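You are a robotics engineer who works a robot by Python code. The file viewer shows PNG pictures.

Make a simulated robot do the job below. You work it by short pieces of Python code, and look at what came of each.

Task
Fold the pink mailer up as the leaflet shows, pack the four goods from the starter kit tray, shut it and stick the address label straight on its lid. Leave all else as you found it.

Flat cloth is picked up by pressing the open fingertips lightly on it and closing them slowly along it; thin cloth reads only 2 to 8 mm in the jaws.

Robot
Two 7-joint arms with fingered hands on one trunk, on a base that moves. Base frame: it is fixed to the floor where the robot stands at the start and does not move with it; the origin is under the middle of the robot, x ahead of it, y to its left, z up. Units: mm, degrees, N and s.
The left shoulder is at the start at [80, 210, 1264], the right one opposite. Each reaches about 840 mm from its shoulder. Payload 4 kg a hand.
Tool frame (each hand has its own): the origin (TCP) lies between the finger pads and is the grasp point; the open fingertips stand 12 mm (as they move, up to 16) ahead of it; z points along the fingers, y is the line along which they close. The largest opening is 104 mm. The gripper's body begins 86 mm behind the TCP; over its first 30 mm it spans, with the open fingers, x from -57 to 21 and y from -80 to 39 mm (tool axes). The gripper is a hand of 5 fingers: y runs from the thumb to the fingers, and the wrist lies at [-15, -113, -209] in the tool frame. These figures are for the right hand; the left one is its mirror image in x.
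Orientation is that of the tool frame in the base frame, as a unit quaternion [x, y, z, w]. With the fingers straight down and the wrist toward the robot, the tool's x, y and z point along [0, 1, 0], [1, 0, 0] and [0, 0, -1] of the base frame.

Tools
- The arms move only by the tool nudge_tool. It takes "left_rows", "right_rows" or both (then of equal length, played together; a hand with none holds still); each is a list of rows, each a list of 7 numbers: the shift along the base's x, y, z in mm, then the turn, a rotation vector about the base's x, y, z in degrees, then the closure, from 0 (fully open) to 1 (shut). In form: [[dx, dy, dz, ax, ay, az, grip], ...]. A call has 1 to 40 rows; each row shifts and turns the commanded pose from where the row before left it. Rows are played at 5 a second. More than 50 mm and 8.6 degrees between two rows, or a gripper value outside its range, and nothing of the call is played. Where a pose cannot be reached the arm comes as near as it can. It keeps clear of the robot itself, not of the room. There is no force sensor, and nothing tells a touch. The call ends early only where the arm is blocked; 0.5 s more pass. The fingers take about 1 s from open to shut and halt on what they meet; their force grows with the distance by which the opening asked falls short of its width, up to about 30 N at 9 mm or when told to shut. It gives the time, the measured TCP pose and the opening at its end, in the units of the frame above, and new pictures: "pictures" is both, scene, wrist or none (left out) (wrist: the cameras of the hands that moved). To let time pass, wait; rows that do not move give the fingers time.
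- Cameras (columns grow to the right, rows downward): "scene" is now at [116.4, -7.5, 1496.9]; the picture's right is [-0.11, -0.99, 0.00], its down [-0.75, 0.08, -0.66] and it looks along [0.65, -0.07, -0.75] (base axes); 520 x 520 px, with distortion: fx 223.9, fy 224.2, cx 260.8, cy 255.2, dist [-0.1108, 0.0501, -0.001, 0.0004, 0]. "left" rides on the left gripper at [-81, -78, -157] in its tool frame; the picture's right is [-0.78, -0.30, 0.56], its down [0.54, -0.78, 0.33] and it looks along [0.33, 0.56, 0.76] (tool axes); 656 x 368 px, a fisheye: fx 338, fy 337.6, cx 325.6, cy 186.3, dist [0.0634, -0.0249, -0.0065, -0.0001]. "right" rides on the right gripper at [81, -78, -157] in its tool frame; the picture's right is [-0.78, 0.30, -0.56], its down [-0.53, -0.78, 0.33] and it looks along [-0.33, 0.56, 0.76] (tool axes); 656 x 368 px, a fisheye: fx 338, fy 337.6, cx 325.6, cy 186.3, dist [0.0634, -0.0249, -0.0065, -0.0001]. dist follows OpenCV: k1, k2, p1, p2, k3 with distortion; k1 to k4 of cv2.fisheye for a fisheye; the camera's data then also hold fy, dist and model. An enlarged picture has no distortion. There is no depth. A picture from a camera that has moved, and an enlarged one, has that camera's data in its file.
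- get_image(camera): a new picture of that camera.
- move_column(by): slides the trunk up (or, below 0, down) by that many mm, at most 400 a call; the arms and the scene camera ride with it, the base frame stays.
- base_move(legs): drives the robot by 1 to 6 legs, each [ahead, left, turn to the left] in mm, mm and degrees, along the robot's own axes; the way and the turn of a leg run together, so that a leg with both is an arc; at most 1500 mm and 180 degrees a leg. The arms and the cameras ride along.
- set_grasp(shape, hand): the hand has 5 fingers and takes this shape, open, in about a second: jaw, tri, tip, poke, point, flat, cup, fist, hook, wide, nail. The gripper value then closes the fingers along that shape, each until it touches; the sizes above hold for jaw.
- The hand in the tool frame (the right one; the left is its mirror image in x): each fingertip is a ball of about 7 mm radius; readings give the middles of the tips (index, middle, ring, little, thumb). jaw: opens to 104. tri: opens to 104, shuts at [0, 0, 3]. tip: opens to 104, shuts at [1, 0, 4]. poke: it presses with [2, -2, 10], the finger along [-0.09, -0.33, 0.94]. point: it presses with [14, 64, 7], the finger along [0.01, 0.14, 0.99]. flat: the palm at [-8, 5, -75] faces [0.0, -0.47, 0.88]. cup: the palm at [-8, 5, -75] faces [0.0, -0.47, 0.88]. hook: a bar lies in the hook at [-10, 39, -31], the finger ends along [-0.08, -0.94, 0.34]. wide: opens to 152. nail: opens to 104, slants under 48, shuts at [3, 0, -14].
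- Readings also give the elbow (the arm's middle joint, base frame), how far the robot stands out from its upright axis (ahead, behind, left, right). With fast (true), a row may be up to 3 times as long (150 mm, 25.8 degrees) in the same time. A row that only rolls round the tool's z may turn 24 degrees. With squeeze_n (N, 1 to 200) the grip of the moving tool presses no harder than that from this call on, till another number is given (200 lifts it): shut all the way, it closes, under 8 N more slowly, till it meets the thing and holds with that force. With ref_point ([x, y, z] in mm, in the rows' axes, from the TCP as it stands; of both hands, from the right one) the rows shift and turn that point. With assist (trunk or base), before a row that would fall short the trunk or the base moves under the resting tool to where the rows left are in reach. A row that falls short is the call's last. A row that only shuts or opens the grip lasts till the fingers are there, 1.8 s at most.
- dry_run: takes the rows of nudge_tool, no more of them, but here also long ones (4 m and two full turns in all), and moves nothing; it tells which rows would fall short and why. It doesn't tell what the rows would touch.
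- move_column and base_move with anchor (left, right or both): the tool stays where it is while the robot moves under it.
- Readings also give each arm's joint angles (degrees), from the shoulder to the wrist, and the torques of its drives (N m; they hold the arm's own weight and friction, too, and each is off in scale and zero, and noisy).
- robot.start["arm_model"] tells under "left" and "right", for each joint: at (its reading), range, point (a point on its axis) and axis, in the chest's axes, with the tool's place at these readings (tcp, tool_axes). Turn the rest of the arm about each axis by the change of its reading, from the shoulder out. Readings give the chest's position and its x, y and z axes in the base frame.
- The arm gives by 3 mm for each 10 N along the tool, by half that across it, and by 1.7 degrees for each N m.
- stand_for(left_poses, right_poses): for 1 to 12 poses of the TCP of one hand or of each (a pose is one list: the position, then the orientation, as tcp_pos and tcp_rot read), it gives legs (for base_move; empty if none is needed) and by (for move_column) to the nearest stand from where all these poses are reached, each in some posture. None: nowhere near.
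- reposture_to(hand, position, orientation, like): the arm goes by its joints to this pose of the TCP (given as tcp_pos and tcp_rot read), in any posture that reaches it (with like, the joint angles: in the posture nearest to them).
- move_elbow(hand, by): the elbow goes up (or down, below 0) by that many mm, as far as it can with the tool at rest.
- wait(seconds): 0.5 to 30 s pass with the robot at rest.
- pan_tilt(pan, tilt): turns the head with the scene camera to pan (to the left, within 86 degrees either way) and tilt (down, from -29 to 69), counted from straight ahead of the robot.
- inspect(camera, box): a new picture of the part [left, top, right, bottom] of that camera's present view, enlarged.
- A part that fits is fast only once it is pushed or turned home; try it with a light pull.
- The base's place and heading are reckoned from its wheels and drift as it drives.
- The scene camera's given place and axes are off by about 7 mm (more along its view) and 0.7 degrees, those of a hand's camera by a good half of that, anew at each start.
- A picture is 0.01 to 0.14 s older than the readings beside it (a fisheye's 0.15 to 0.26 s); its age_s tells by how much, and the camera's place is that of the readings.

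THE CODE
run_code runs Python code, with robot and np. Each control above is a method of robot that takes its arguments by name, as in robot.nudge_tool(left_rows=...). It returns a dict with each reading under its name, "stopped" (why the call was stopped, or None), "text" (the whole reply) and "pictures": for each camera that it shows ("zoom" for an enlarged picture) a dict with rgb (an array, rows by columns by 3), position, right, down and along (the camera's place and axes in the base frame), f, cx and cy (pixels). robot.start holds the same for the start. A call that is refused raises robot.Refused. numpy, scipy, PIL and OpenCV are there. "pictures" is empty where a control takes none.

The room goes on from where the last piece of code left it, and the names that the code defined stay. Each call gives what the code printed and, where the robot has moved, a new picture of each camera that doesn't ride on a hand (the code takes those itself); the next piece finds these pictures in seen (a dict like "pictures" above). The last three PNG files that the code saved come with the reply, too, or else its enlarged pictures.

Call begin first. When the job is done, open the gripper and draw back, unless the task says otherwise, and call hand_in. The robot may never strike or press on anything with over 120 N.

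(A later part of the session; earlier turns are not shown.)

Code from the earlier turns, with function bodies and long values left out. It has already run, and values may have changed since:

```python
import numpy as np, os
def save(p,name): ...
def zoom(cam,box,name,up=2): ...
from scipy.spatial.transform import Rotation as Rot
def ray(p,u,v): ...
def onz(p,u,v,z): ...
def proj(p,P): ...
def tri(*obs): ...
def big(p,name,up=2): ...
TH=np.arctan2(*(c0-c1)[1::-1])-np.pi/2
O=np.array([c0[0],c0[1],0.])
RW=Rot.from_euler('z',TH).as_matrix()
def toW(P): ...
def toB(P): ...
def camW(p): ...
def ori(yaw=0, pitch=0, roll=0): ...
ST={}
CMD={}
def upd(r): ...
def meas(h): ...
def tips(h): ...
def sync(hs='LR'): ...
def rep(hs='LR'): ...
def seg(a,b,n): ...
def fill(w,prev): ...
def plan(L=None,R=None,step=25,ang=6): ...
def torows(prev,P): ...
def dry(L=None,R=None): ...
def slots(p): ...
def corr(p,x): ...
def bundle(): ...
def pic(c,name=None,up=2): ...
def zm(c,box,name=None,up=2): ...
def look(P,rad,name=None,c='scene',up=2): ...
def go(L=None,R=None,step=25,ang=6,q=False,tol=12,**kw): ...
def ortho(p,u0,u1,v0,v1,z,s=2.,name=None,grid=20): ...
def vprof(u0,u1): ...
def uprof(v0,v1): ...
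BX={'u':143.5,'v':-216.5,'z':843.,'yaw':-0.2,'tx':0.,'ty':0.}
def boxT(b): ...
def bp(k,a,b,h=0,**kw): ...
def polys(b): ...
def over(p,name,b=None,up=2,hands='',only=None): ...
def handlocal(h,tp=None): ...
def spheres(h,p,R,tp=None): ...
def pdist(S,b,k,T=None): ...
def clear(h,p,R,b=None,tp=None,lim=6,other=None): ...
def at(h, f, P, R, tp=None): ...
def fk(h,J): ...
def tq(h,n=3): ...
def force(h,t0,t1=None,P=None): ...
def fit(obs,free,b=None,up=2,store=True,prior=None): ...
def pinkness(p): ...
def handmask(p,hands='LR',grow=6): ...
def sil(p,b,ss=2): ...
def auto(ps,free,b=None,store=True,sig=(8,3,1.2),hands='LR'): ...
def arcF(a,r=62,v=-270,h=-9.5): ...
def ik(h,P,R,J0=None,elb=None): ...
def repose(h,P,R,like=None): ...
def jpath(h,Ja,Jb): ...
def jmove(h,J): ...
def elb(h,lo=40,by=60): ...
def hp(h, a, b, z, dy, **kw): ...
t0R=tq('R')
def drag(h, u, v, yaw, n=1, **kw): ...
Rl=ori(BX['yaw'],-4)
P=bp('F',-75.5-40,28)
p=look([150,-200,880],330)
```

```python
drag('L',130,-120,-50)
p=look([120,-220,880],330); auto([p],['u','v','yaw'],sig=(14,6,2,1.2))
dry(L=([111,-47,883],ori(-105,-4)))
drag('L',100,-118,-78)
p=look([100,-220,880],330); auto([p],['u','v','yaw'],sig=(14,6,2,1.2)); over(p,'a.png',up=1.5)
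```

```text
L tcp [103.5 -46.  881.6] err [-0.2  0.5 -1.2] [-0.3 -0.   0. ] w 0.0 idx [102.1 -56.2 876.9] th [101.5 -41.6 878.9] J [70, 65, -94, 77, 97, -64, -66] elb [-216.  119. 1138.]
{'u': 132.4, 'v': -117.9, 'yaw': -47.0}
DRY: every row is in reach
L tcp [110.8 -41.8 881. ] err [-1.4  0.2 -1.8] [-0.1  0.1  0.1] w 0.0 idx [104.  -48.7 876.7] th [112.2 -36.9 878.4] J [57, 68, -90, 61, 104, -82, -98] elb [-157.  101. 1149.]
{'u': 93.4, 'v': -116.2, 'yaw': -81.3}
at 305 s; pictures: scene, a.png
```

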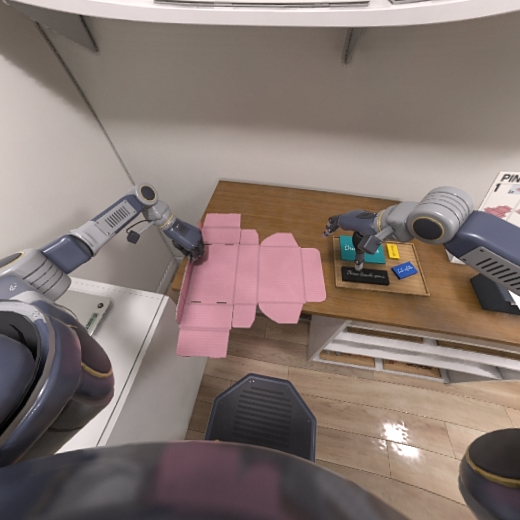

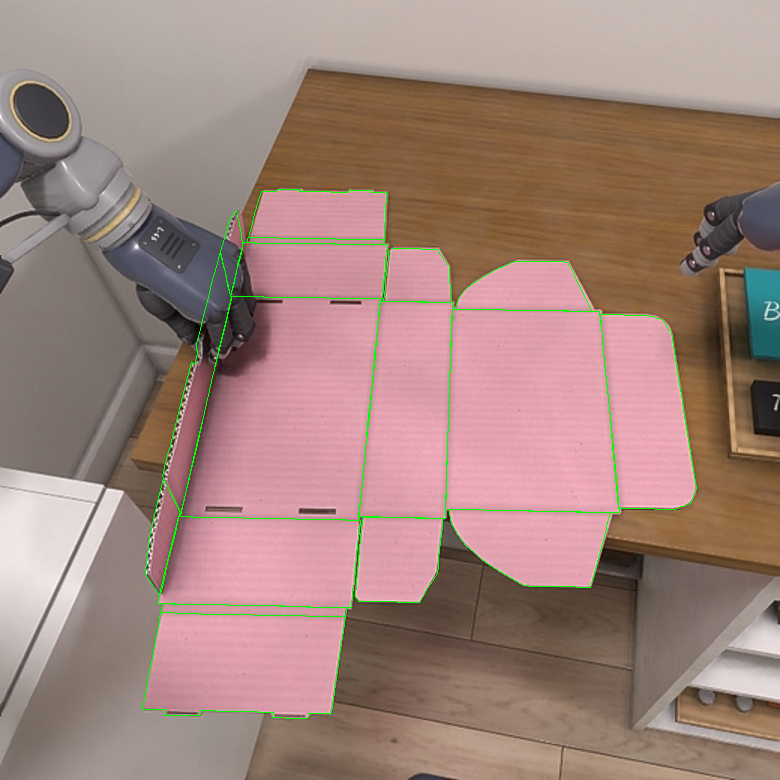

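```python
drag('L',86,-122,-91)
p=look([100,-220,880],330); auto([p],['u','v','yaw'],sig=(14,6,2,1.2))
print(bp('B',137,-115),bp('floor',0,-50))
upd(robot.set_grasp(shape='point',hand='right')); go(R=(None,None,0.6)); upd(robot.wait(seconds=0.5)); print(ST['right_fingertips'])
def arcB(a,r=60,vb=-88,h=-9.5): return bp('B',75.5+r,vb,h,B=a)
def Rb(a): return ori(np.interp(a,[0,60,120],[5,15,25]),np.interp(a,[0,20,70,120],[80,75,55,35]))
for a in (-8,0,10,20,35,50,70,90,105,120):
    P=arcB(a); print(a,P,clear('R',at('R',0,P,Rb(a)),Rb(a),{'B':max(a,0)}))
```

```text
L tcp [116.3 -51.  881.4] err [-0.7  0.9 -1.4] [ 0.   0.2 -0. ] w 0.0 idx [108.4 -56.7 877.1] th [118.6 -46.4 878.8] J [52, 69, -91, 56, 105, -86, -105] elb [-135.   91. 1156.]
{'u': 86.2, 'v': -121.3, 'yaw': -91.3}
[ -32.  -255.5  843. ] [  36.2 -120.1  843. ]
R tcp [ 100.4 -482.3 1040.7] err [ 0.4 -2.3  0.7] [ 0.2 -0.1 -0.1] w 0.0 idx [ 137.4 -434.1 1038.3] th [ 112.  -448.6 1068.1] J [55, 83, -88, 110, 74, -59, 16] elb [-141. -821. 1226.]
[[13.2, 59.3, 2.6], [-8.9, -7.6, -56.3], [-24.9, -10.2, -61.9], [-37.4, -10.3, -66.2], [18.4, 30.6, -27.3]]
-8 [  -5.  -252.8  825.2] 
0 [  -5.  -254.7  833.5] B:idx7:1 lid:idx6:5 eBR:idx6:2
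10 [  -5.  -255.4  844.1] B:idx7:1 lid:idx6:5 eBR:idx5:2
20 [  -5.  -254.3  854.6] B:idx7:1 lid:idx6:4 eBR:idx5:2 WR:idx6:6
35 [  -4.9 -249.3  869.6] B:idx6:1 lid:idx6:3 eBR:idx5:1 WR:idx6:4
50 [  -4.7 -240.5  882.9] B:idx7:1 lid:idx6:2 eBR:idx5:2 WR:idx6:4
70 [  -4.3 -224.1  896.1] B:idx8:2 lid:idx6:4 WR:idx6:5
90 [  -3.8 -204.2  903. ] B:idx8:1
105 [  -3.4 -188.3  903.4] B:idx8:1
120 [  -3.1 -172.9  899.7] B:idx8:1
at 314 s; pictures: scene, 308_zoom.png
```

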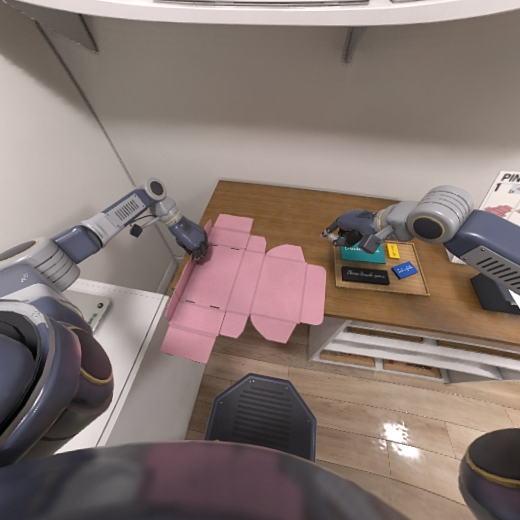

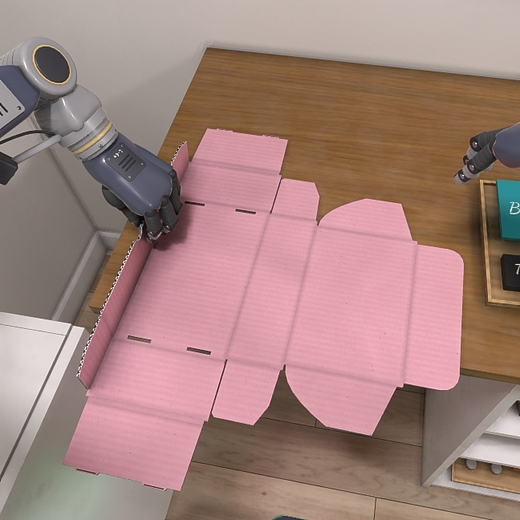

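```python
go(L=(None,None,0.6),q=True); upd(robot.wait(seconds=0.5))
P0=CMD['L'][0]; go(L=[(P0+[0,0,70],None),hp('L',-19,-52,953,0),hp('L',-19,-52,860,0)],squeeze_n=200)
print(ST['left_fingertips'],clear('L',*hp('L',-19,-52,854,0),{'B':120},lim=12))
t0L=tq('L'); go(L=hp('L',-19,-52,847.5,0),step=3); print(force('L',t0L))
p=look([100,-220,880],330); auto([p],['u','v','yaw'])
pre=[(at('R',0,[-20,-480,1000],ori(10,40)),ori(10,40)),(at('R',0,[-30,-420,900],ori(5,65)),ori(5,65)),(at('R',0,[-20,-420,820],Rb(0)),Rb(0))]
dry(R=[(at('R',0,[-30,-480,1000],ori(10,40)),ori(10,40))])
for P,R in pre+[(at('R',0,arcB(a),Rb(a)),Rb(a)) for a in(-8,60,120)]: J,e=ik('R',P,R); print(J.round(),round(e,1),fk('R',J)[0][5])
```

```text
L tcp [ 33.7 -99.7 857.3] err [-1.   1.3 -2.7] [ 0.1  0.2 -0.1] w 41.8 idx [  27.  -128.2  853.4] th [ 34.6 -71.1 853.5] J [73, 59, -99, 82, 98, -72, -86] elb [-228.  110. 1120.]
[[-5.9, 28.6, 3.9], [11.7, 27.1, 2.7], [27.9, 27.8, 0.3], [42.7, 30.2, -11.6], [0.2, -28.6, 3.8]] floor:idx8:-1 F:thb3:-3 B:mid3:2 lid:mid2:1 table:idx8:2
L tcp [  33.4 -101.6  855.2] err [-1.3 -0.6  7.7] [0.2 0.  0. ] w 41.9 idx [  26.6 -128.3  850.7] th [ 33.3 -72.1 852. ] J [72, 59, -99, 82, 98, -72, -86] elb [-229.  110. 1115.]
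[ 1.4  4.2 21.2]
{'u': 83.9, 'v': -119.7, 'yaw': -92.3}
DRY: every row is in reach
[ -8. -61.  -2. 130.  -6.   8.   3.] 0.0 [-279.4 -554.4 1051.2]
[  31.   21. -147.   66.  107.  115.  -52.] 44.3 [-274.2 -408.2  814.2]
[ -29.    4.  -57.   15. -106. -110.  163.] 0.2 [-255.2 -469.1  686.9]
[ -78.   25.  -80.    2.  -37. -103.  154.] 21.6 [-249.7 -314.6  724.8]
[  -9.   27. -119.   66.  -62. -100.  123.] 0.0 [-262.5 -327.1  851.2]
[  -8.   43. -118.   90.  -32.  -88.  109.] 0.0 [-232.6 -306.6  974. ]
at 323 s; pictures: scene, 324_zoom.png
```

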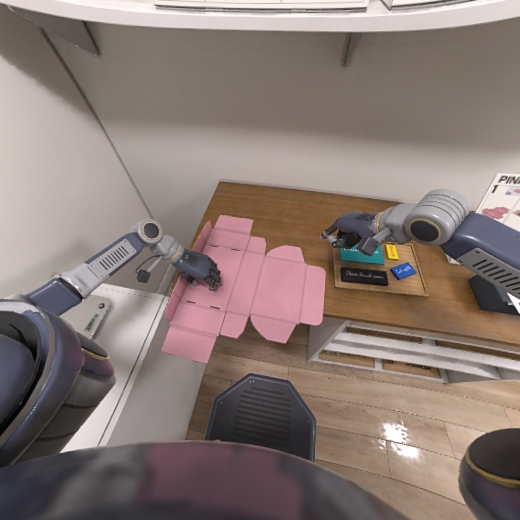

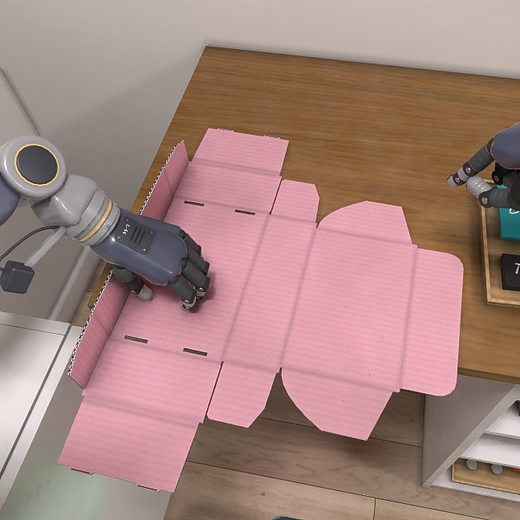

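```python
go(L=[hp('L',-15,-52,870,0),hp('L',-10,-52,1080,0)],R=([150,-560,1150],ori(30,10)))
p=look([100,-220,880],330); auto([p],['u','v','yaw']); B0=dict(BX)
def rereg(B0,B1):
    # the same resting box measured as B1 must read B0: move the W frame
    global O,TH,RW
    cB=toB([B1['u'],B1['v'],0]); TH=TH+np.radians(B1['yaw']-B0['yaw']); RW=Rot.from_euler('z',TH).as_matrix()
    O=cB-RW@np.array([B0['u'],B0['v'],0.]); BX.update(u=B0['u'],v=B0['v'],yaw=B0['yaw']); sync()
upd(robot.base_move(legs=[[-170,0,0]])); upd(robot.move_column(by=-130)); upd(robot.pan_tilt(pan=15,tilt=42)); sync()
p=look([100,-220,880],330); B1=auto([p],['u','v','yaw'],store=False); over(p,'a.png',B1,up=1.5); print(B0['u'],B0['v'],B0['yaw']); rep()
```

```text
L tcp [  30.3 -106.3 1077.4] err [-2.   1.3 -2.6] [-0.1  0.1 -0.3] w 42.6 idx [  22.8 -134.  1073.8] th [  31.9  -78.4 1073.6] J [71, 82, -78, 96, 118, -87, -66] elb [-212.  143. 1221.]
R tcp [ 151.1 -559.3 1148.8] err [ 1.1  0.7 -1.2] [ 0.1  0.  -0. ] w 0.0 idx [ 195.4 -518.5 1156.6] th [ 163.9 -530.7 1181. ] J [65, 88, -73, 104, 85, -60, 10] elb [-185. -845. 1248.]
{'u': 84.1, 'v': -119.7, 'yaw': -92.3}
{'u': 83.9, 'v': -121.7, 'yaw': -92.4}
84.10074554200546 -119.67807767209585 -92.33954952928475
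L tcp [-134.  -108.9  947.3] err [0. 0. 0.] [0. 0. 0.] w 42.6 idx [-141.6 -136.6  943.7] th [-132.3  -80.9  943.5] J [71, 83, -78, 96, 118, -87, -66] elb [-373.  146. 1092.]
R tcp [ -16.9 -562.2 1017.7] err [0. 0. 0.] [0. 0. 0.] w 0.0 idx [  27.7 -521.6 1025.7] th [  -4.  -533.7 1050. ] J [65, 88, -73, 104, 85, -60, 10] elb [-353. -844. 1122.]
at 332 s; pictures: scene, a.png
```

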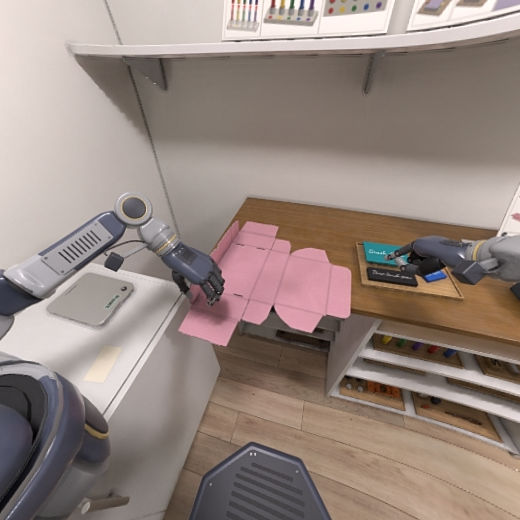

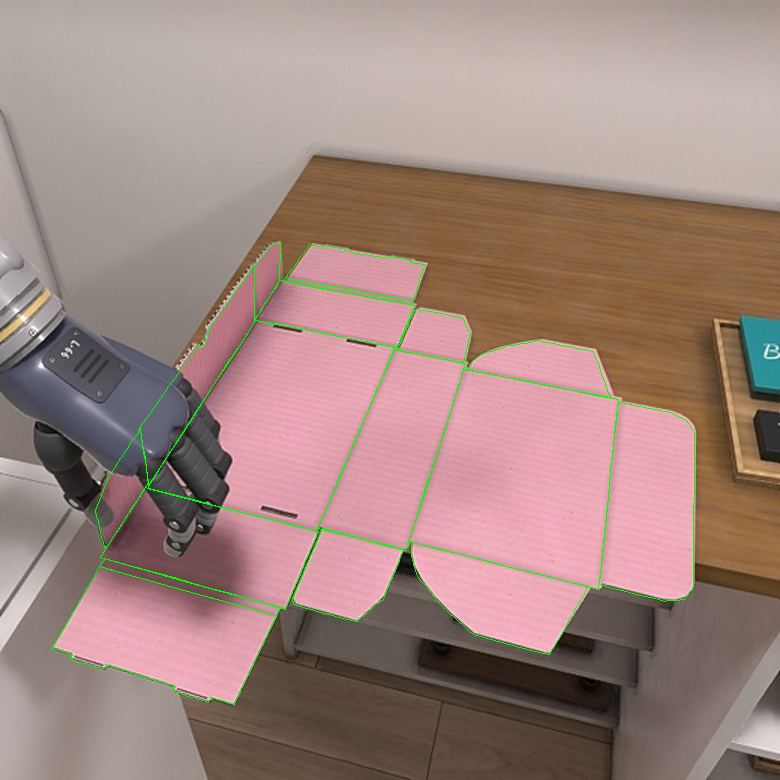

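```python
BX.update(B1)
go(L=[([-60,-108,975],None),hp('L',-17,-50,975,0),hp('L',-17,-50,860,0)])
t0L=tq('L'); go(L=hp('L',-17,-50,849.5,0),step=3); print(force('L',t0L))
pre=[(at('R',0,[-30,-560,980],ori(20,40)),ori(20,40)),(at('R',0,[-35,-570,900],ori(10,65)),ori(10,65)),(at('R',0,[-30,-560,815],Rb(0)),Rb(0)),(at('R',0,[-20,-258,815],Rb(0)),Rb(0))]
for P,R in pre: print(clear('R',P,R,lim=15))
dry(R=pre+[(at('R',0,arcB(a),Rb(a)),Rb(a)) for a in(-8,20,60,90,120)])
for P,R in pre+[(at('R',0,arcB(a),Rb(a)),Rb(a)) for a in(-8,60,120)]: J,e=ik('R',P,R); print(J.round(),round(e,1),fk('R',J)[0][5])
```

```text
L tcp [  32.5 -100.4  859.9] err [-2.1  2.2 -0.1] [-0.2 -0.   0.2] w 42.6 idx [  25.1 -128.2  856.3] th [ 33.9 -72.4 856.1] J [41, 78, -81, 48, 113, -87, -88] elb [-245.   63. 1071.]
L tcp [  34.1 -102.   855. ] err [-0.5  0.6  5.5] [-0.2 -0.2  0.1] w 43.1 idx [  26.6 -129.7  851.4] th [ 34.9 -72.8 851.3] J [41, 78, -81, 47, 112, -86, -89] elb [-246.   60. 1072.]
[ 1.   1.3 10.7]




DRY: right hand would fall short: row 12, 13, 14, 15 (row 12: joint 1, 7 at its end (1 is at the shoulder); short by 26.0 mm and 0.0 degrees; another posture of the arm reaches the last pose; with assist the robot looks for a place from which the rows are in reach)
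[  94.   81. -114.  124.  -23.  -14.   94.] 0.0 [-272.6 -678.4 1031.1]
[  94.   54. -140.  100. -106.  -50.  149.] 0.0 [-291.  -643.9  832.9]
[  77.   33. -134.   61.   61.   78.  -19.] 0.0 [-265.2 -608.9  681.7]
[ -23.   38. -107.   35.  -58. -100.  140.] 0.0 [-255.2 -307.   681.6]
[ -22.   39. -105.   35.  -59.  -98.  139.] 0.0 [-244.8 -300.4  691.9]
[   8.   48. -111.   84.  -53.  -79.  111.] 0.0 [-262.8 -328.9  851.2]
[  5.  53. -92.  94. -16. -65.  80.] 0.0 [-232.7 -308.4  974.1]
at 340 s; pictures: scene
```

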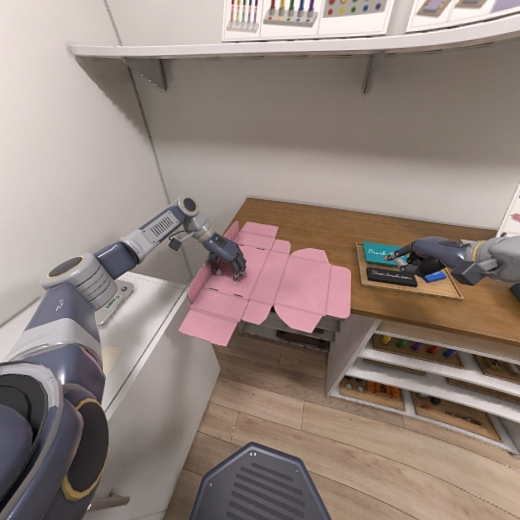

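```python
def tp(h,f,P,R): return (at(h,f,P,R),R)
pre=[tp('R',0,[-40,-380,990],ori(25,30)),tp('R',0,[-115,-300,930],ori(20,45)),tp('R',0,[-125,-285,825],ori(12,65)),tp('R',0,[-100,-270,815],ori(8,75)),tp('R',0,[-20,-258,818],Rb(0))]
for P,R in pre: J,e=ik('R',P,R); print(clear('R',P,R,lim=15),J.round(),round(e,1),fk('R',J)[0][5])
dry(R=pre+[(at('R',0,arcB(a),Rb(a)),Rb(a)) for a in(-8,20,60,90,120)])
```

```text
[ 54.  54. -88. 131.  16. -64.  46.] 0.0 [-259.6 -513.5 1087. ]
 [  30.   52. -127.  123.  -43.  -87.   93.] 0.0 [-360.9 -419.5  957.6]
 [  13.   34. -131.   80.  -68. -100.  119.] 0.0 [-378.3 -367.7  757.9]
 [  -2.   28. -112.   58.  104.  101.  -53.] 0.0 [-342.9 -332.7  703. ]
 [ -22.   38. -107.   36.  -58. -100.  140.] 0.0 [-255.2 -307.   684.6]
DRY: every row is in reach
at 340 s; pictures: scene
```

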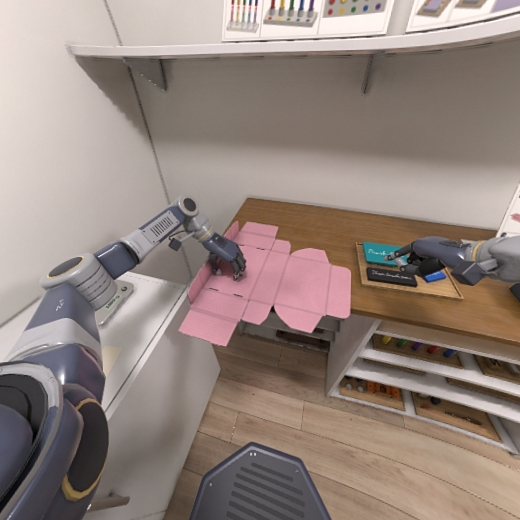

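```python
go(L=hp('L',-17,-50,848,0),step=3)
for w in pre: go(R=w)
p=pic('R'); over(p,'a.png',up=1.5); rep('L')
```

```text
L tcp [  34.2 -101.9  855.3] err [-0.4  0.7  7.3] [-0.2 -0.2  0.2] w 42.2 idx [  27.6 -128.6  851.8] th [ 35.4 -73.1 852.8] J [41, 78, -81, 47, 112, -86, -88] elb [-246.   60. 1072.]
R tcp [ -80.9 -413.3  964.8] err [1.2 0.9 2.2] [-0.1  0.1  0.2] w 0.0 idx [ -38.8 -379.   992.1] th [ -77.  -391.2 1003.7] J [54, 63, -92, 131, 16, -62, 55] elb [-322. -790. 1000.]
R tcp [-151.5 -326.2  890.1] err [0.1 1.1 0.2] [ 0.  -0.2 -0.1] w 0.0 idx [-115.  -299.   930.3] th [-155.7 -308.2  931. ] J [51, 34, -131, 123, -53, -70, 78] elb [-363. -711.  895.]
R tcp [-150.5 -303.7  774.1] err [-1.4 -0.1  1.7] [ 0.  -0.1  0.1] w 0.0 idx [-126.6 -285.1  826.8] th [-166.  -288.2  813.3] J [43, 20, -135, 81, -92, -82, 116] elb [-391. -651.  857.]
R tcp [-117.5 -284.3  756.7] err [-1.7  1.2 -1.7] [-0.3 -0.2  0.1] w 0.0 idx [-101.9 -268.5  813.3] th [-138.5 -268.5  793.2] J [47, -6, -100, 58, -140, -70, 137] elb [-494. -553.  837.]
R tcp [ -32.9 -270.1  761.9] err [-1.2  2.1  1.8] [-0.3  0.1  0.1] w 0.0 idx [ -21.2 -255.5  819.8] th [ -56.  -253.5  796.7] J [105, -21, -134, 37, -165, -72, 150] elb [-450. -468.  850.]
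L tcp [  33.  -100.9  855.4] err [-1.6  1.7  7.4] [-0.4 -0.3 -0.1] w 41.7 idx [  26.1 -128.1  852.6] th [ 35.1 -71.4 852.2] J [41, 78, -81, 47, 112, -86, -89] elb [-246.   61. 1070.]
at 349 s; pictures: scene, a.png
```

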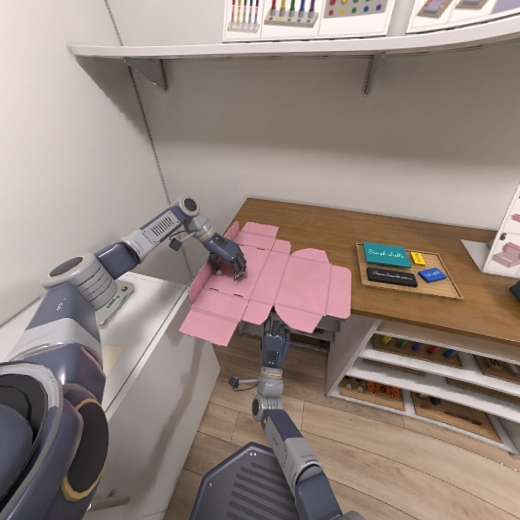

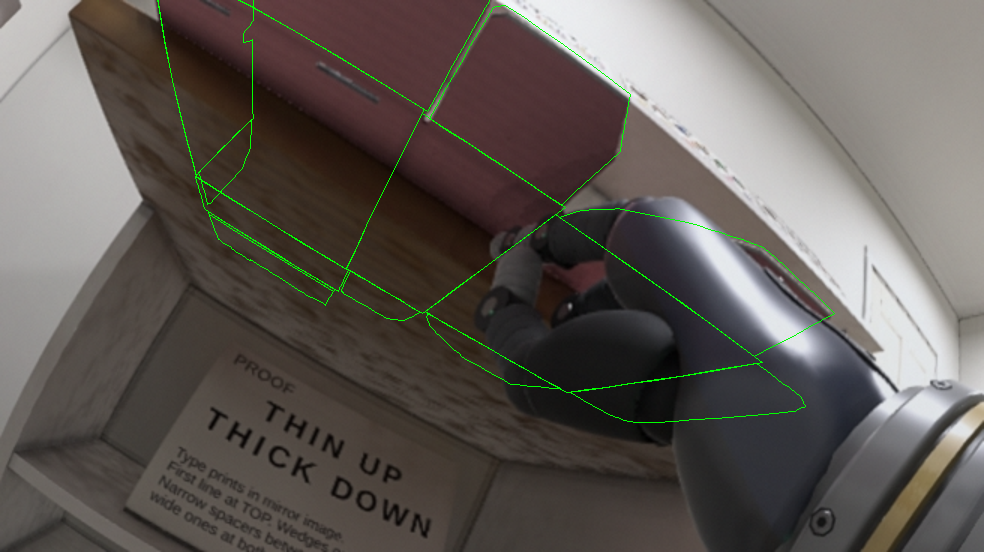

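```python
dry(R=[(at('R',0,arcB(a),Rb(a)),Rb(a)) for a in(-8,0,10,20,35,50,70,90,105,120)])
def Rb2(a): return ori(np.interp(a,[0,60,120],[15,25,30]),np.interp(a,[0,20,70,120],[75,68,50,35]))
dry(R=[(at('R',0,arcB(a),Rb2(a)),Rb2(a)) for a in(-8,0,10,20,35,50,70,90,105,120)])
for a in (0,10,20,35,50,70,90,105,120):
    P=arcB(a); print(a,P,clear('R',at('R',0,P,Rb2(a)),Rb2(a),{'B':max(a,0)},other=spheres('L',*meas('L'))))
```

```text
DRY: right hand would fall short: row 1 (row 1: joint 1, 5 at its end (1 is at the shoulder); short by 7.0 mm and 0.0 degrees; another posture of the arm reaches the last pose; with assist the robot looks for a place from which the rows are in reach)
DRY: every row is in reach
0 [  -9.7 -253.4  833.5] B:idx6:-1 lid:idx6:1 eBR:idx5:-1 WR:idx5:2
10 [  -9.8 -254.1  844.1] B:idx6:-1 lid:idx6:1 eBR:idx5:-1 WR:idx5:1
20 [  -9.7 -253.   854.6] B:idx6:-0 lid:idx6:0 eBR:idx5:0 WR:idx5:1
35 [  -9.5 -248.   869.6] B:idx7:1 lid:idx6:1 eBR:idx5:3 WR:idx5:2
50 [  -9.1 -239.2  882.9] B:idx8:2 lid:idx6:3 eBR:idx6:6 WR:idx6:3
70 [  -8.4 -222.8  896.1] B:idx8:1 lid:idx7:5
90 [  -7.6 -202.9  903. ] B:idx8:1
105 [  -6.9 -187.1  903.4] B:idx8:2
120 [  -6.3 -171.7  899.7] B:idx8:1
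at 349 s; pictures: scene
```

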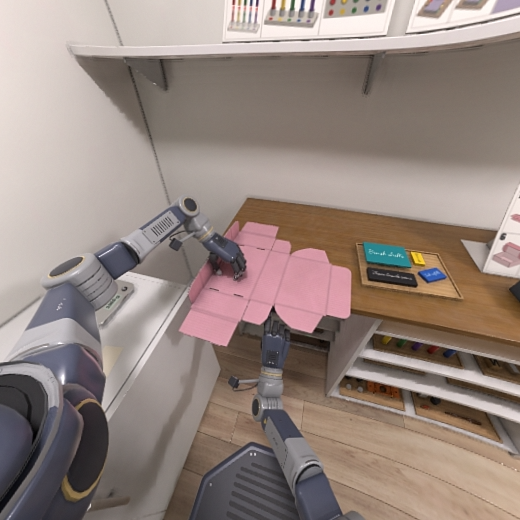

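```python
go(R=[tp('R',0,arcB(a,58,-82),Rb2(a)) for a in(-8,0,10,20,30,45)],step=5,ang=3)
p=look([80,-220,900],330); b=auto([p],['u','v','yaw','B','lid'],{**BX,'B':42},sig=(14,6,2,1.2),store=False); over(p,'a.png',b,up=1.5); rep('L')
```

```text
R tcp [ -27.1 -266.6  827.2] err [ 1.3 -0.5 -0.6] [ 0.1 -0.3 -0.1] w 95.9 idx [  -3.7 -242.4  879.5] th [ -41.4 -252.5  867.4] J [80, -4, -118, 85, -125, -18, 122] elb [-480. -556.  837.]
{'u': 84.9, 'v': -117.3, 'yaw': -91.6, 'B': 44.8, 'lid': 1.2}
L tcp [  34.3 -101.   855.5] err [-0.4  1.6  7.5] [-0.9 -0.2  0. ] w 42.3 idx [  27.4 -128.2  852.9] th [ 36.3 -71.5 852. ] J [41, 78, -81, 46, 112, -86, -89] elb [-247.   58. 1068.]
at 353 s; pictures: scene, a.png
```

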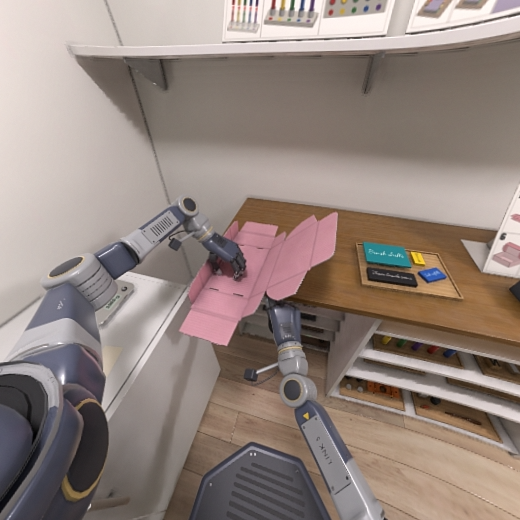

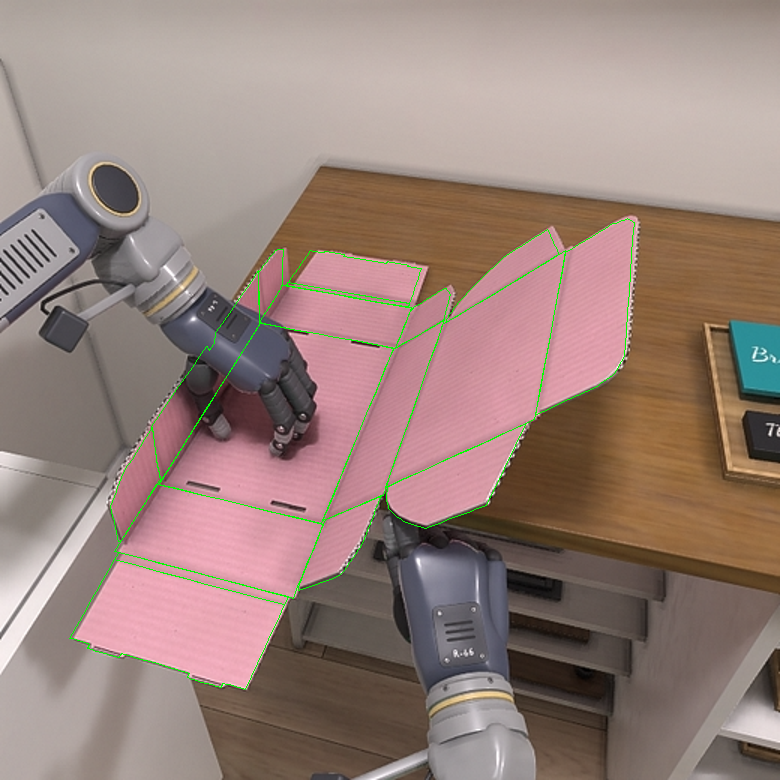

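```python
BX.update(u=b['u'],v=b['v'],yaw=b['yaw'])
W1=[tp('R',0,arcB(a,59,-82),Rb2(a)) for a in(55,65,75,85,95,105,112,118)]
if dry(R=W1):
    go(R=W1,step=5,ang=3); upd(robot.wait(seconds=1.5))
    p=look([80,-150,950],330); b=auto([p],['u','v','yaw','B','lid'],{**BX,'B':115},sig=(14,6,2,1.2),store=False); over(p,'a.png',b,up=1.5); rep('L')
    go(R=[tp('R',0,arcB(a,59,-82),Rb2(a)) for a in(105,90,80,70)],step=6,ang=3); upd(robot.wait(seconds=1.5))
    p=look([80,-150,950],330); b=auto([p],['u','v','yaw','B','lid'],{**b,'B':88,'lid':0},sig=(14,6,2,1.2),store=False); over(p,'b.png',b,up=1.5)
```

```text
DRY: right hand would fall short: row 8 (row 8: joint 2, 5 at its end (1 is at the shoulder); short by 4.0 mm and 2.0 degrees; another posture of the arm reaches the last pose; with assist the robot looks for a place from which the rows are in reach)
at 353 s; pictures: scene
```

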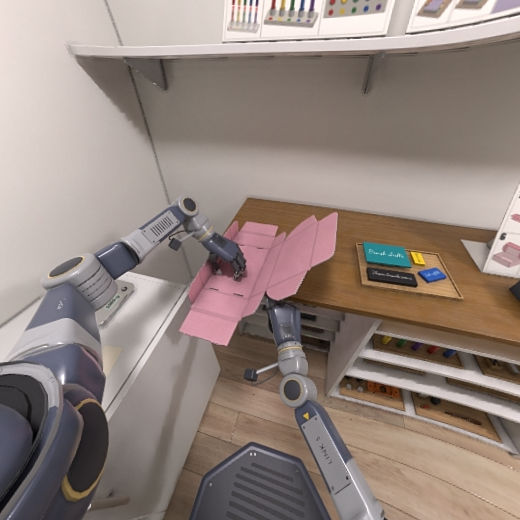

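```python
upd(robot.move_elbow(hand='right',by=30)); rep('R')
dry(R=W1)
```

```text
R tcp [ -28.2 -265.1  826.3] err [ 0.3  1.  -1.5] [-0.1  0.1 -0.1] w 0.1 idx [  -3.5 -239.7  880.3] th [ -42.2 -250.9  866.6] J [63, -11, -94, 85, -150, -13, 139] elb [-503. -519.  841.]
DRY: right hand would fall short: row 8 (row 8: joint 2, 5 at its end (1 is at the shoulder); short by 4.0 mm and 2.0 degrees; another posture of the arm reaches the last pose; with assist the robot looks for a place from which the rows are in reach)
at 355 s; pictures: scene
```

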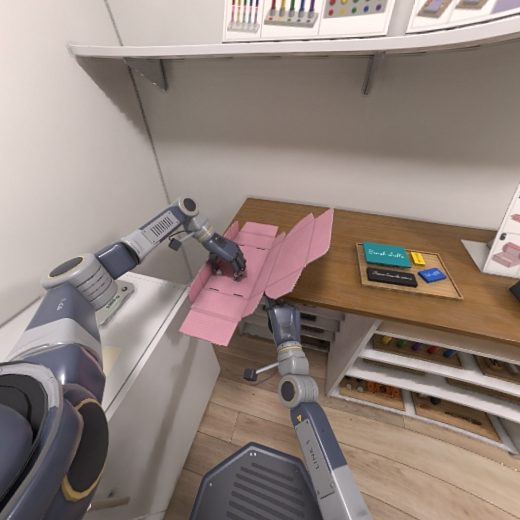

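```python
upd(robot.move_elbow(hand='right',by=-30)); rep('R')
Rk=ori(22,58)
W1=[tp('R',0,arcB(a,59,-82),Rk) for a in(55,65,75,82)]
for w in W1: print(clear('R',*w,{'B':0},lim=-99) if 0 else '',end='')
print(clear('R',*W1[-1],{'B':82}))
if dry(R=W1):
    go(R=W1,step=5,ang=3)
    go(R=[tp('R',0,arcB(a,59,-82),Rk) for a in(70,55,45)]+[tp('R',0,[-70,-275,875],Rk),tp('R',0,[-90,-400,900],ori(22,50))],step=10,ang=3)
    p=look([80,-150,950],330); b=auto([p],['u','v','yaw','B','lid'],{**BX,'B':55},sig=(14,6,2,1.2)); over(p,'a.png',b,up=1.5); rep('L')
```

```text
R tcp [ -28.1 -265.1  826.1] err [ 0.4  1.  -1.7] [-0.1  0.1 -0.1] w 0.1 idx [  -4.1 -240.3  881.1] th [ -42.1 -250.9  866.4] J [74, -5, -111, 85, -126, -17, 122] elb [-485. -552.  837.]
B:idx8:2
DRY: every row is in reach
R tcp [ -22.9 -234.7  847.3] err [ 1.7 -1.7  1.7] [ 0.5 -0.1 -0.2] w 0.1 idx [   2.2 -210.4  902. ] th [ -36.2 -220.6  887.8] J [80, -14, -114, 84, -127, -14, 114] elb [-491. -504.  842.]
R tcp [-122.1 -428.1  849.7] err [-0.4 -0.5 -0.9] [ 0.4  0.  -0. ] w 95.7 idx [ -90.4 -400.8  898.5] th [-130.1 -411.8  890.8] J [84, 49, -146, 118, -75, -44, 108] elb [-450. -801.  952.]
{'u': 85.0, 'v': -116.7, 'yaw': -91.1, 'B': 42.5, 'lid': 1.7}
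L tcp [  32.4 -104.1  854.4] err [-2.2 -1.5  6.4] [ 0.  -0.3  0. ] w 42.8 idx [  25.2 -132.5  850.4] th [ 33.9 -75.4 851.7] J [41, 78, -81, 47, 112, -86, -88] elb [-248.   60. 1067.]
at 365 s; pictures: scene, a.png
```

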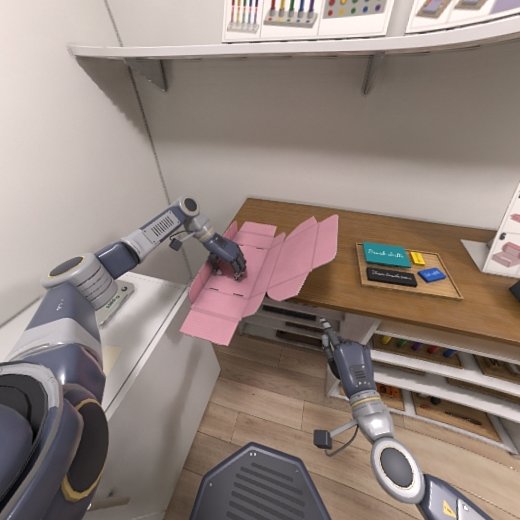

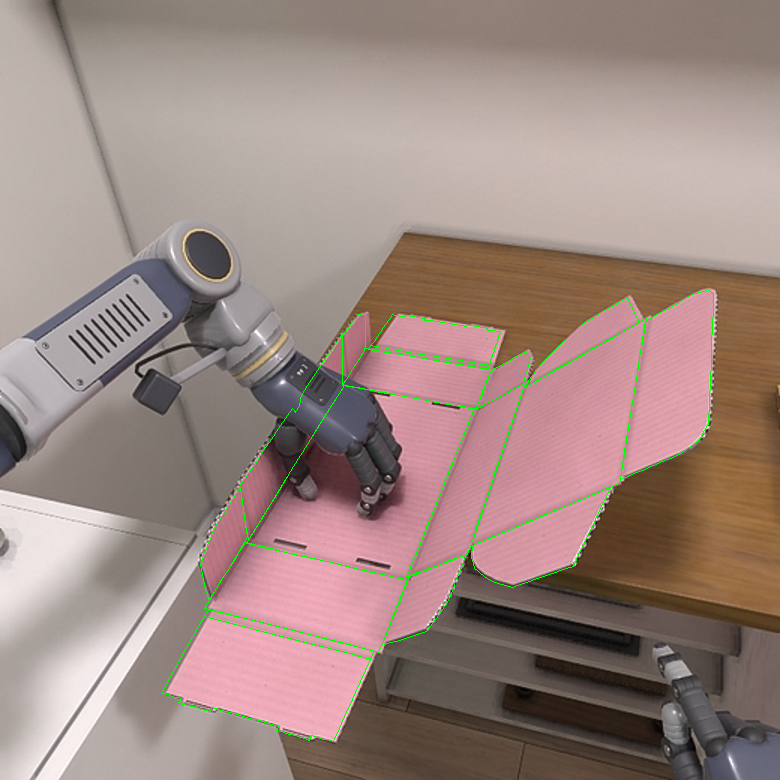

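```python
go(R=tp('R',0,[-90,-380,890],ori(35,50)))
upd(robot.move_elbow(hand='right',by=70)); rep('R')
def Rb3(a): return ori(np.interp(a,[35,120],[35,40]),np.interp(a,[35,80,120],[50,42,32]))
W0=[tp('R',0,[-50,-275,870],Rb3(35)),tp('R',0,arcB(34,59,-82),Rb3(35))]
As=(45,55,65,75,85,95,105,112,119)
W1=[tp('R',0,arcB(a,59,-82),Rb3(a)) for a in As]
for w in W0: print(clear('R',*w))
for a,w in zip(As,W1): print(a,clear('R',*w,{'B':a}))
if dry(R=W0+W1):
    go(R=W0,step=10,ang=3)
    go(R=W1[:4],step=5,ang=3)
    print(dry(R=W1[4:]))
```

```text
R tcp [-114.1 -414.5  840.9] err [ 0.6 -0.5 -0.5] [-0.1  0.   0.1] w 95.7 idx [ -89.4 -380.4  889.5] th [-125.6 -400.1  881.9] J [78, 56, -140, 113, -86, -32, 127] elb [-422. -820.  982.]
R tcp [-114.1 -414.7  841.2] err [ 0.6 -0.7 -0.2] [-0.  -0.1 -0. ] w 95.7 idx [ -89.5 -380.7  889.8] th [-125.8 -400.3  882.2] J [58, 70, -145, 113, -75, -54, 132] elb [-322. -814. 1051.]


45 B:idx7:1 lid:idx6:1 WR:idx5:2
55 B:idx8:1 lid:idx7:3 WR:idx5:6
65 B:idx8:2 lid:idx7:4
75 B:idx8:2 lid:idx7:6
85 B:idx8:1
95 B:idx8:1
105 B:idx8:2
112 B:idx8:1
119 B:idx8:2
DRY: every row is in reach
R tcp [ -24.5 -277.8  817.5] err [-0.4  1.1 -2. ] [-0.1 -0.   0.1] w 95.7 idx [   0.1 -243.6  866.1] th [ -36.1 -263.4  858.5] J [28, 55, -119, 90, -58, -46, 120] elb [-252. -702.  970.]
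R tcp [ -27.6 -254.5  852.5] err [-0.9 -0.9 -1.7] [-0.  -0.1 -0.1] w 95.7 idx [   0.2 -216.7  895.2] th [ -35.7 -237.5  893.3] J [23, 65, -114, 96, -34, -45, 106] elb [-216. -692. 1017.]
DRY: every row is in reach
True
at 374 s; pictures: scene
```

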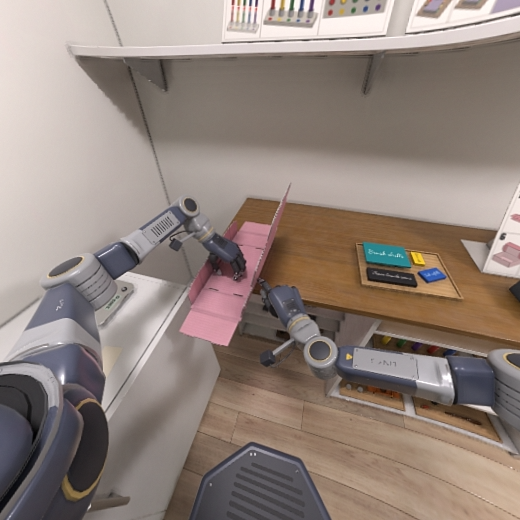

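```python
go(R=W1[4:],step=5,ang=3); upd(robot.wait(seconds=1.5))
p=look([80,-150,950],330); b=auto([p],['u','v','yaw','B','lid'],{**BX,'B':115},sig=(14,6,2,1.2),store=False); over(p,'a.png',b,up=1.5); rep('L')
go(R=[tp('R',0,arcB(a,59,-82),Rb3(a)) for a in(105,90,80,70,62)],step=6,ang=3); upd(robot.wait(seconds=1.5))
p=look([80,-150,950],330); b=auto([p],['u','v','yaw','B'],{**b,'B':88,'lid':1},sig=(14,6,2,1.2),store=False); over(p,'b.png',b,up=1.5)
```

```text
R tcp [ -29.3 -215.1  867. ] err [ 0.3 -0.4  2. ] [ 0.6 -0.2 -0.3] w 95.7 idx [   3.1 -171.5  901.1] th [ -32.4 -194.1  906.6] J [12, 77, -111, 94, -6, -44, 98] elb [-178. -644. 1076.]
{'u': 84.1, 'v': -117.8, 'yaw': -91.9, 'B': 123.3, 'lid': -9.2}
L tcp [  34.5 -101.3  855.3] err [-0.1  1.3  7.3] [-0.2 -0.2  0.2] w 42.2 idx [  27.5 -129.5  851.8] th [ 35.3 -72.4 852.7] J [41, 78, -81, 47, 112, -86, -89] elb [-248.   64. 1069.]
R tcp [ -26.8 -265.7  846.8] err [-1.  -0.3  0. ] [ 0.1 -0.2  0.3] w 95.7 idx [  -0.1 -228.6  890.7] th [ -36.3 -249.7  887.7] J [26, 62, -115, 96, -42, -44, 110] elb [-234. -700. 1000.]
{'u': 78.8, 'v': -119.4, 'yaw': -91.9, 'B': 81.4}
at 383 s; pictures: scene, a.png, b.png
```

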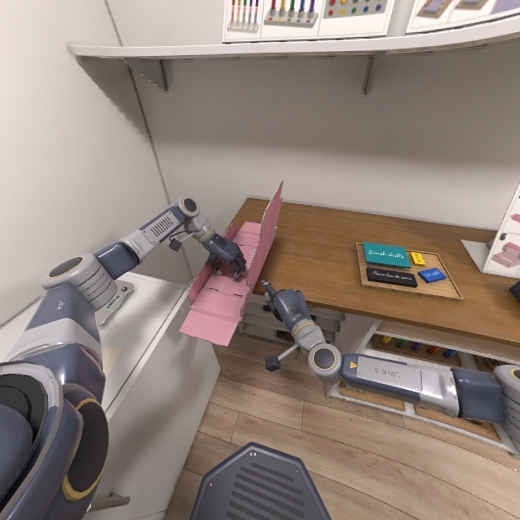

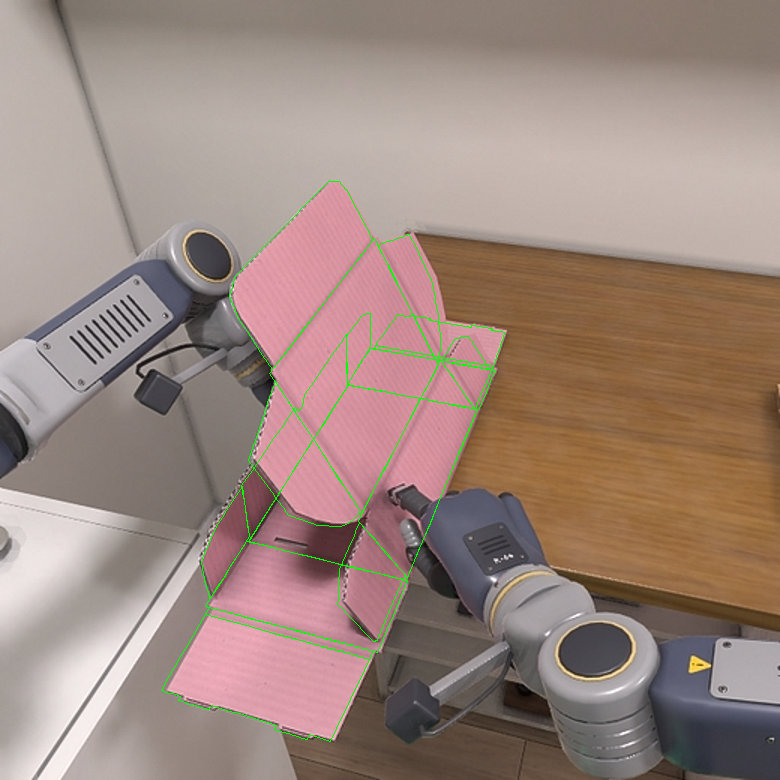

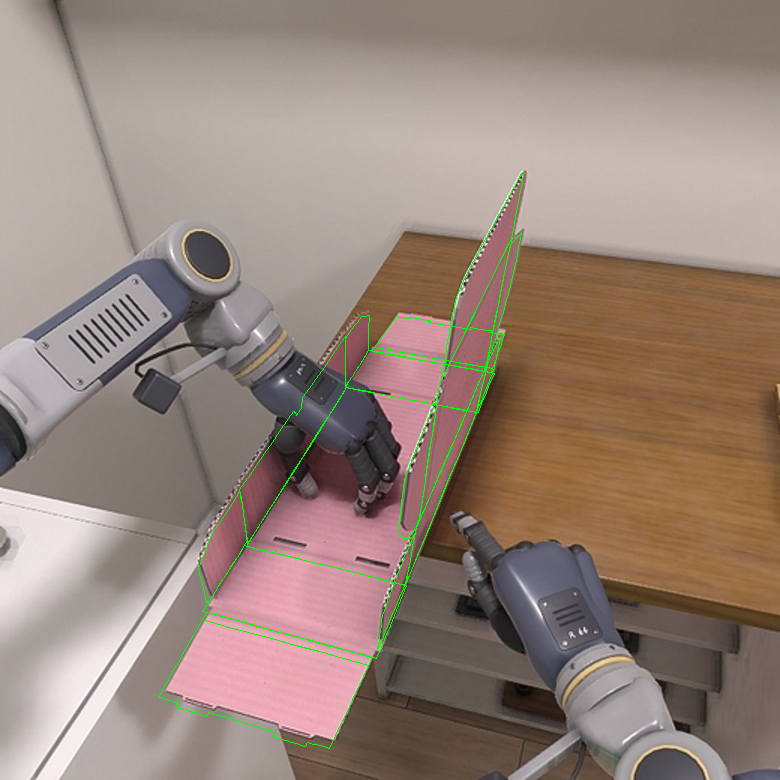

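```python
b=auto([p],['B','lid'],{**BX,'B':84,'lid':-3},sig=(3,1.2),store=False)
go(R=[tp('R',0,arcB(a,59,-82),Rb3(a)) for a in(75,90,105,115,121,126)],step=5,ang=3); upd(robot.wait(seconds=1.5)); rep('L')
go(R=[tp('R',0,arcB(a,59,-82),Rb3(a)) for a in(115,105,90,80,70,62)],step=6,ang=3); upd(robot.wait(seconds=1.5))
p=look([80,-150,950],330); p2=pic('R'); b=auto([p],['B','lid'],{**BX,'B':90,'lid':-5},sig=(6,3,1.2)); over(p,'a.png',up=1.5); over(p2,'b.png',up=1.5)
```

```text
{'B': 84.0, 'lid': -3.0}
R tcp [ -29.  -210.6  866.2] err [ 0.5 -2.7  2.4] [ 1.4 -0.4 -0.2] w 95.7 idx [   2.7 -168.6  898.8] th [ -32.2 -190.1  906. ] J [12, 76, -110, 94, -6, -44, 98] elb [-181. -645. 1070.]
L tcp [ 34.5 -99.8 856.1] err [-0.1  2.7  8.1] [-0.2 -0.4  0.3] w 41.1 idx [  28.2 -128.8  853.2] th [ 36.5 -71.2 853.5] J [41, 78, -81, 46, 112, -86, -89] elb [-245.   63. 1068.]
R tcp [ -27.2 -264.3  844.6] err [-0.6  0.  -1.8] [ 0.2 -0.3  0.3] w 0.0 idx [  -0.3 -226.3  889.8] th [ -36.7 -248.4  885.6] J [26, 61, -115, 96, -42, -44, 109] elb [-234. -698.  999.]
{'B': 88.4, 'lid': 2.8}
at 392 s; pictures: scene, a.png, b.png
```

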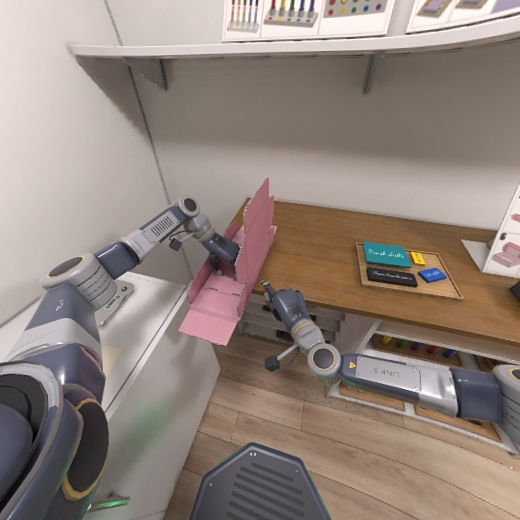

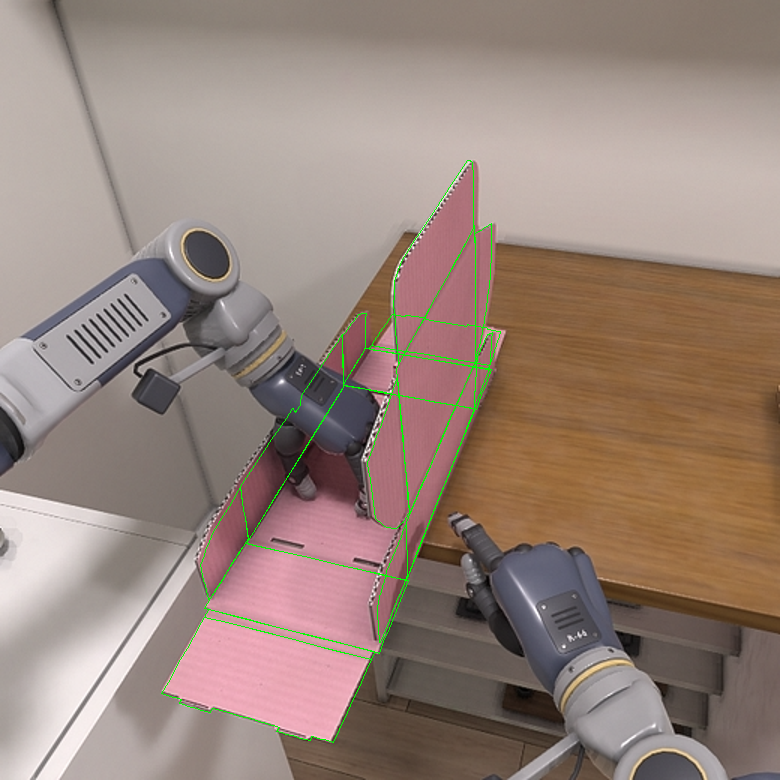

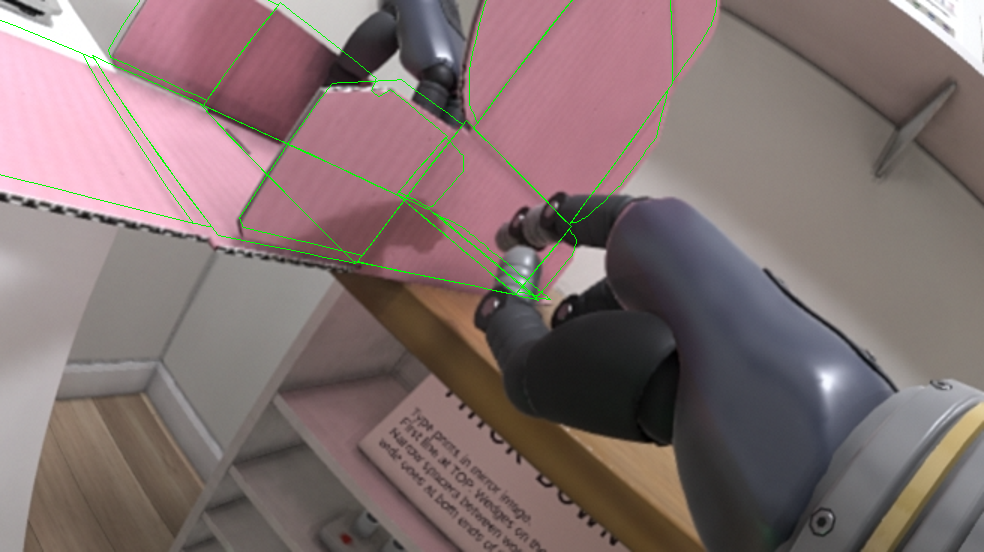

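```python
def arcE(k,a,r=55,hh=42,off=-9.5):
    s=1 if k[2]=='L' else -1; f=1 if k[1]=='B' else -1
    return bp(k,f*(75.5+hh),s*(114.7+r),off,**{k:a})
oL=spheres('L',*meas('L'))
Re=ori(30,42)
AE=(0,20,40,60,80,95,108,118)
for a in AE: P=arcE('eBR',a); print(a,P,clear('R',*tp('R',0,P,Re),{'eBR':a},other=oL))
Re2=ori(12,45)
for a in AE: P=arcE('eFR',a); print(a,P,clear('R',*tp('R',0,P,Re2),{'eFR':a,'eBR':90},other=oL))
W0=[tp('R',0,arcE('eBR',0,off=-25),Re)]; W1=[tp('R',0,arcE('eBR',a),Re) for a in AE]
dry(R=W0+W1+[tp('R',0,[-130,-100,890],Re2),tp('R',0,arcE('eFR',0,off=-20),Re2)]+[tp('R',0,arcE('eFR',a),Re2) for a in AE])
```

```text
0 [ -86.3 -199.7  884.7] eBR:idx8:1
20 [ -85.9 -180.3  885.3] eBR:idx8:1
40 [ -78.8 -162.3  885.8] eBR:idx8:1
60 [ -66.1 -147.7  886.2] eBR:idx8:1
80 [ -49.1 -138.4  886.4] eBR:idx8:2
95 [ -34.8 -135.6  886.5] eBR:idx8:2
108 [ -22.1 -136.2  886.5] eBR:idx8:2
118 [ -12.7 -138.6  886.5] eBR:idx8:2 other:idx8-idx4:22
0 [-83.2 -32.5 885.7] eFR:idx6:-3
20 [-83.5 -51.8 883.9] eFR:idx8:1 IR:thb4:5
40 [-77.1 -70.1 882.2] eFR:idx8:2 IR:thb4:3
60 [-64.9 -85.  880.8] eFR:idx8:1 IR:thb4:2
80 [-48.2 -94.9 879.9] eFR:idx8:1 PR:thb5:5 IR:thb4:1
95 [-34.1 -98.3 879.6] eFR:idx8:2 SR:thb5:2 PR:thb4:2 IR:thb4:1
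108 [-21.4 -98.2 879.7] eFR:idx8:2 SR:thb4:1 PR:thb4:1 IR:thb3:2
118 [-11.9 -96.1 879.9] eFR:idx8:2 SR:thb4:1 PR:thb3:2 IR:thb3:4
DRY: every row is in reach
at 392 s; pictures: scene
```

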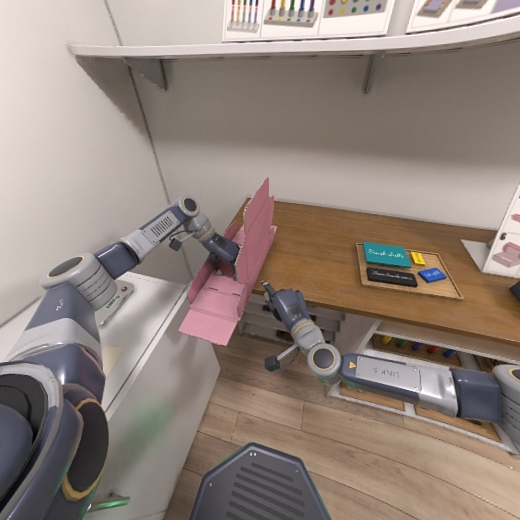

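```python
Re=ori(30,36)
W0=[tp('R',0,[-20,-235,890],Re),tp('R',0,arcE('eBR',0,hh=46,off=-25),Re)]; W1=[tp('R',0,arcE('eBR',a,hh=46),Re) for a in AE]
go(R=W0,step=12,ang=3,q=True); go(R=W1,step=6); upd(robot.wait(seconds=1))
go(R=[tp('R',0,arcE('eBR',a,hh=46),Re) for a in (100,85,70)]+[tp('R',0,[-125,-130,895],Re)],step=10)
p=look([-20,-120,880],160); over(p,'a.png',{**BX,'eBR':90},up=1.5); p2=pic('L'); over(p2,'b.png',{**BX,'eBR':90},up=1.5)
```

```text
R tcp [ -48.5 -176.5  852.5] err [ 1.5  0.  -0.8] [ 0.2 -0.1  0.2] w 0.0 idx [ -11.9 -139.1  889.1] th [ -50.3 -156.3  892.6] J [2, 61, -101, 90, -15, -61, 92] elb [-197. -596.  994.]
R tcp [-160.7 -165.8  856. ] err [ 0.   0.1 -1.9] [ 0.2 -0.   0.3] w 0.0 idx [-124.7 -128.6  892.8] th [-162.5 -145.6  896.1] J [-6, 56, -103, 102, -20, -82, 92] elb [-208. -560.  971.]
at 405 s; pictures: scene, a.png, b.png
```

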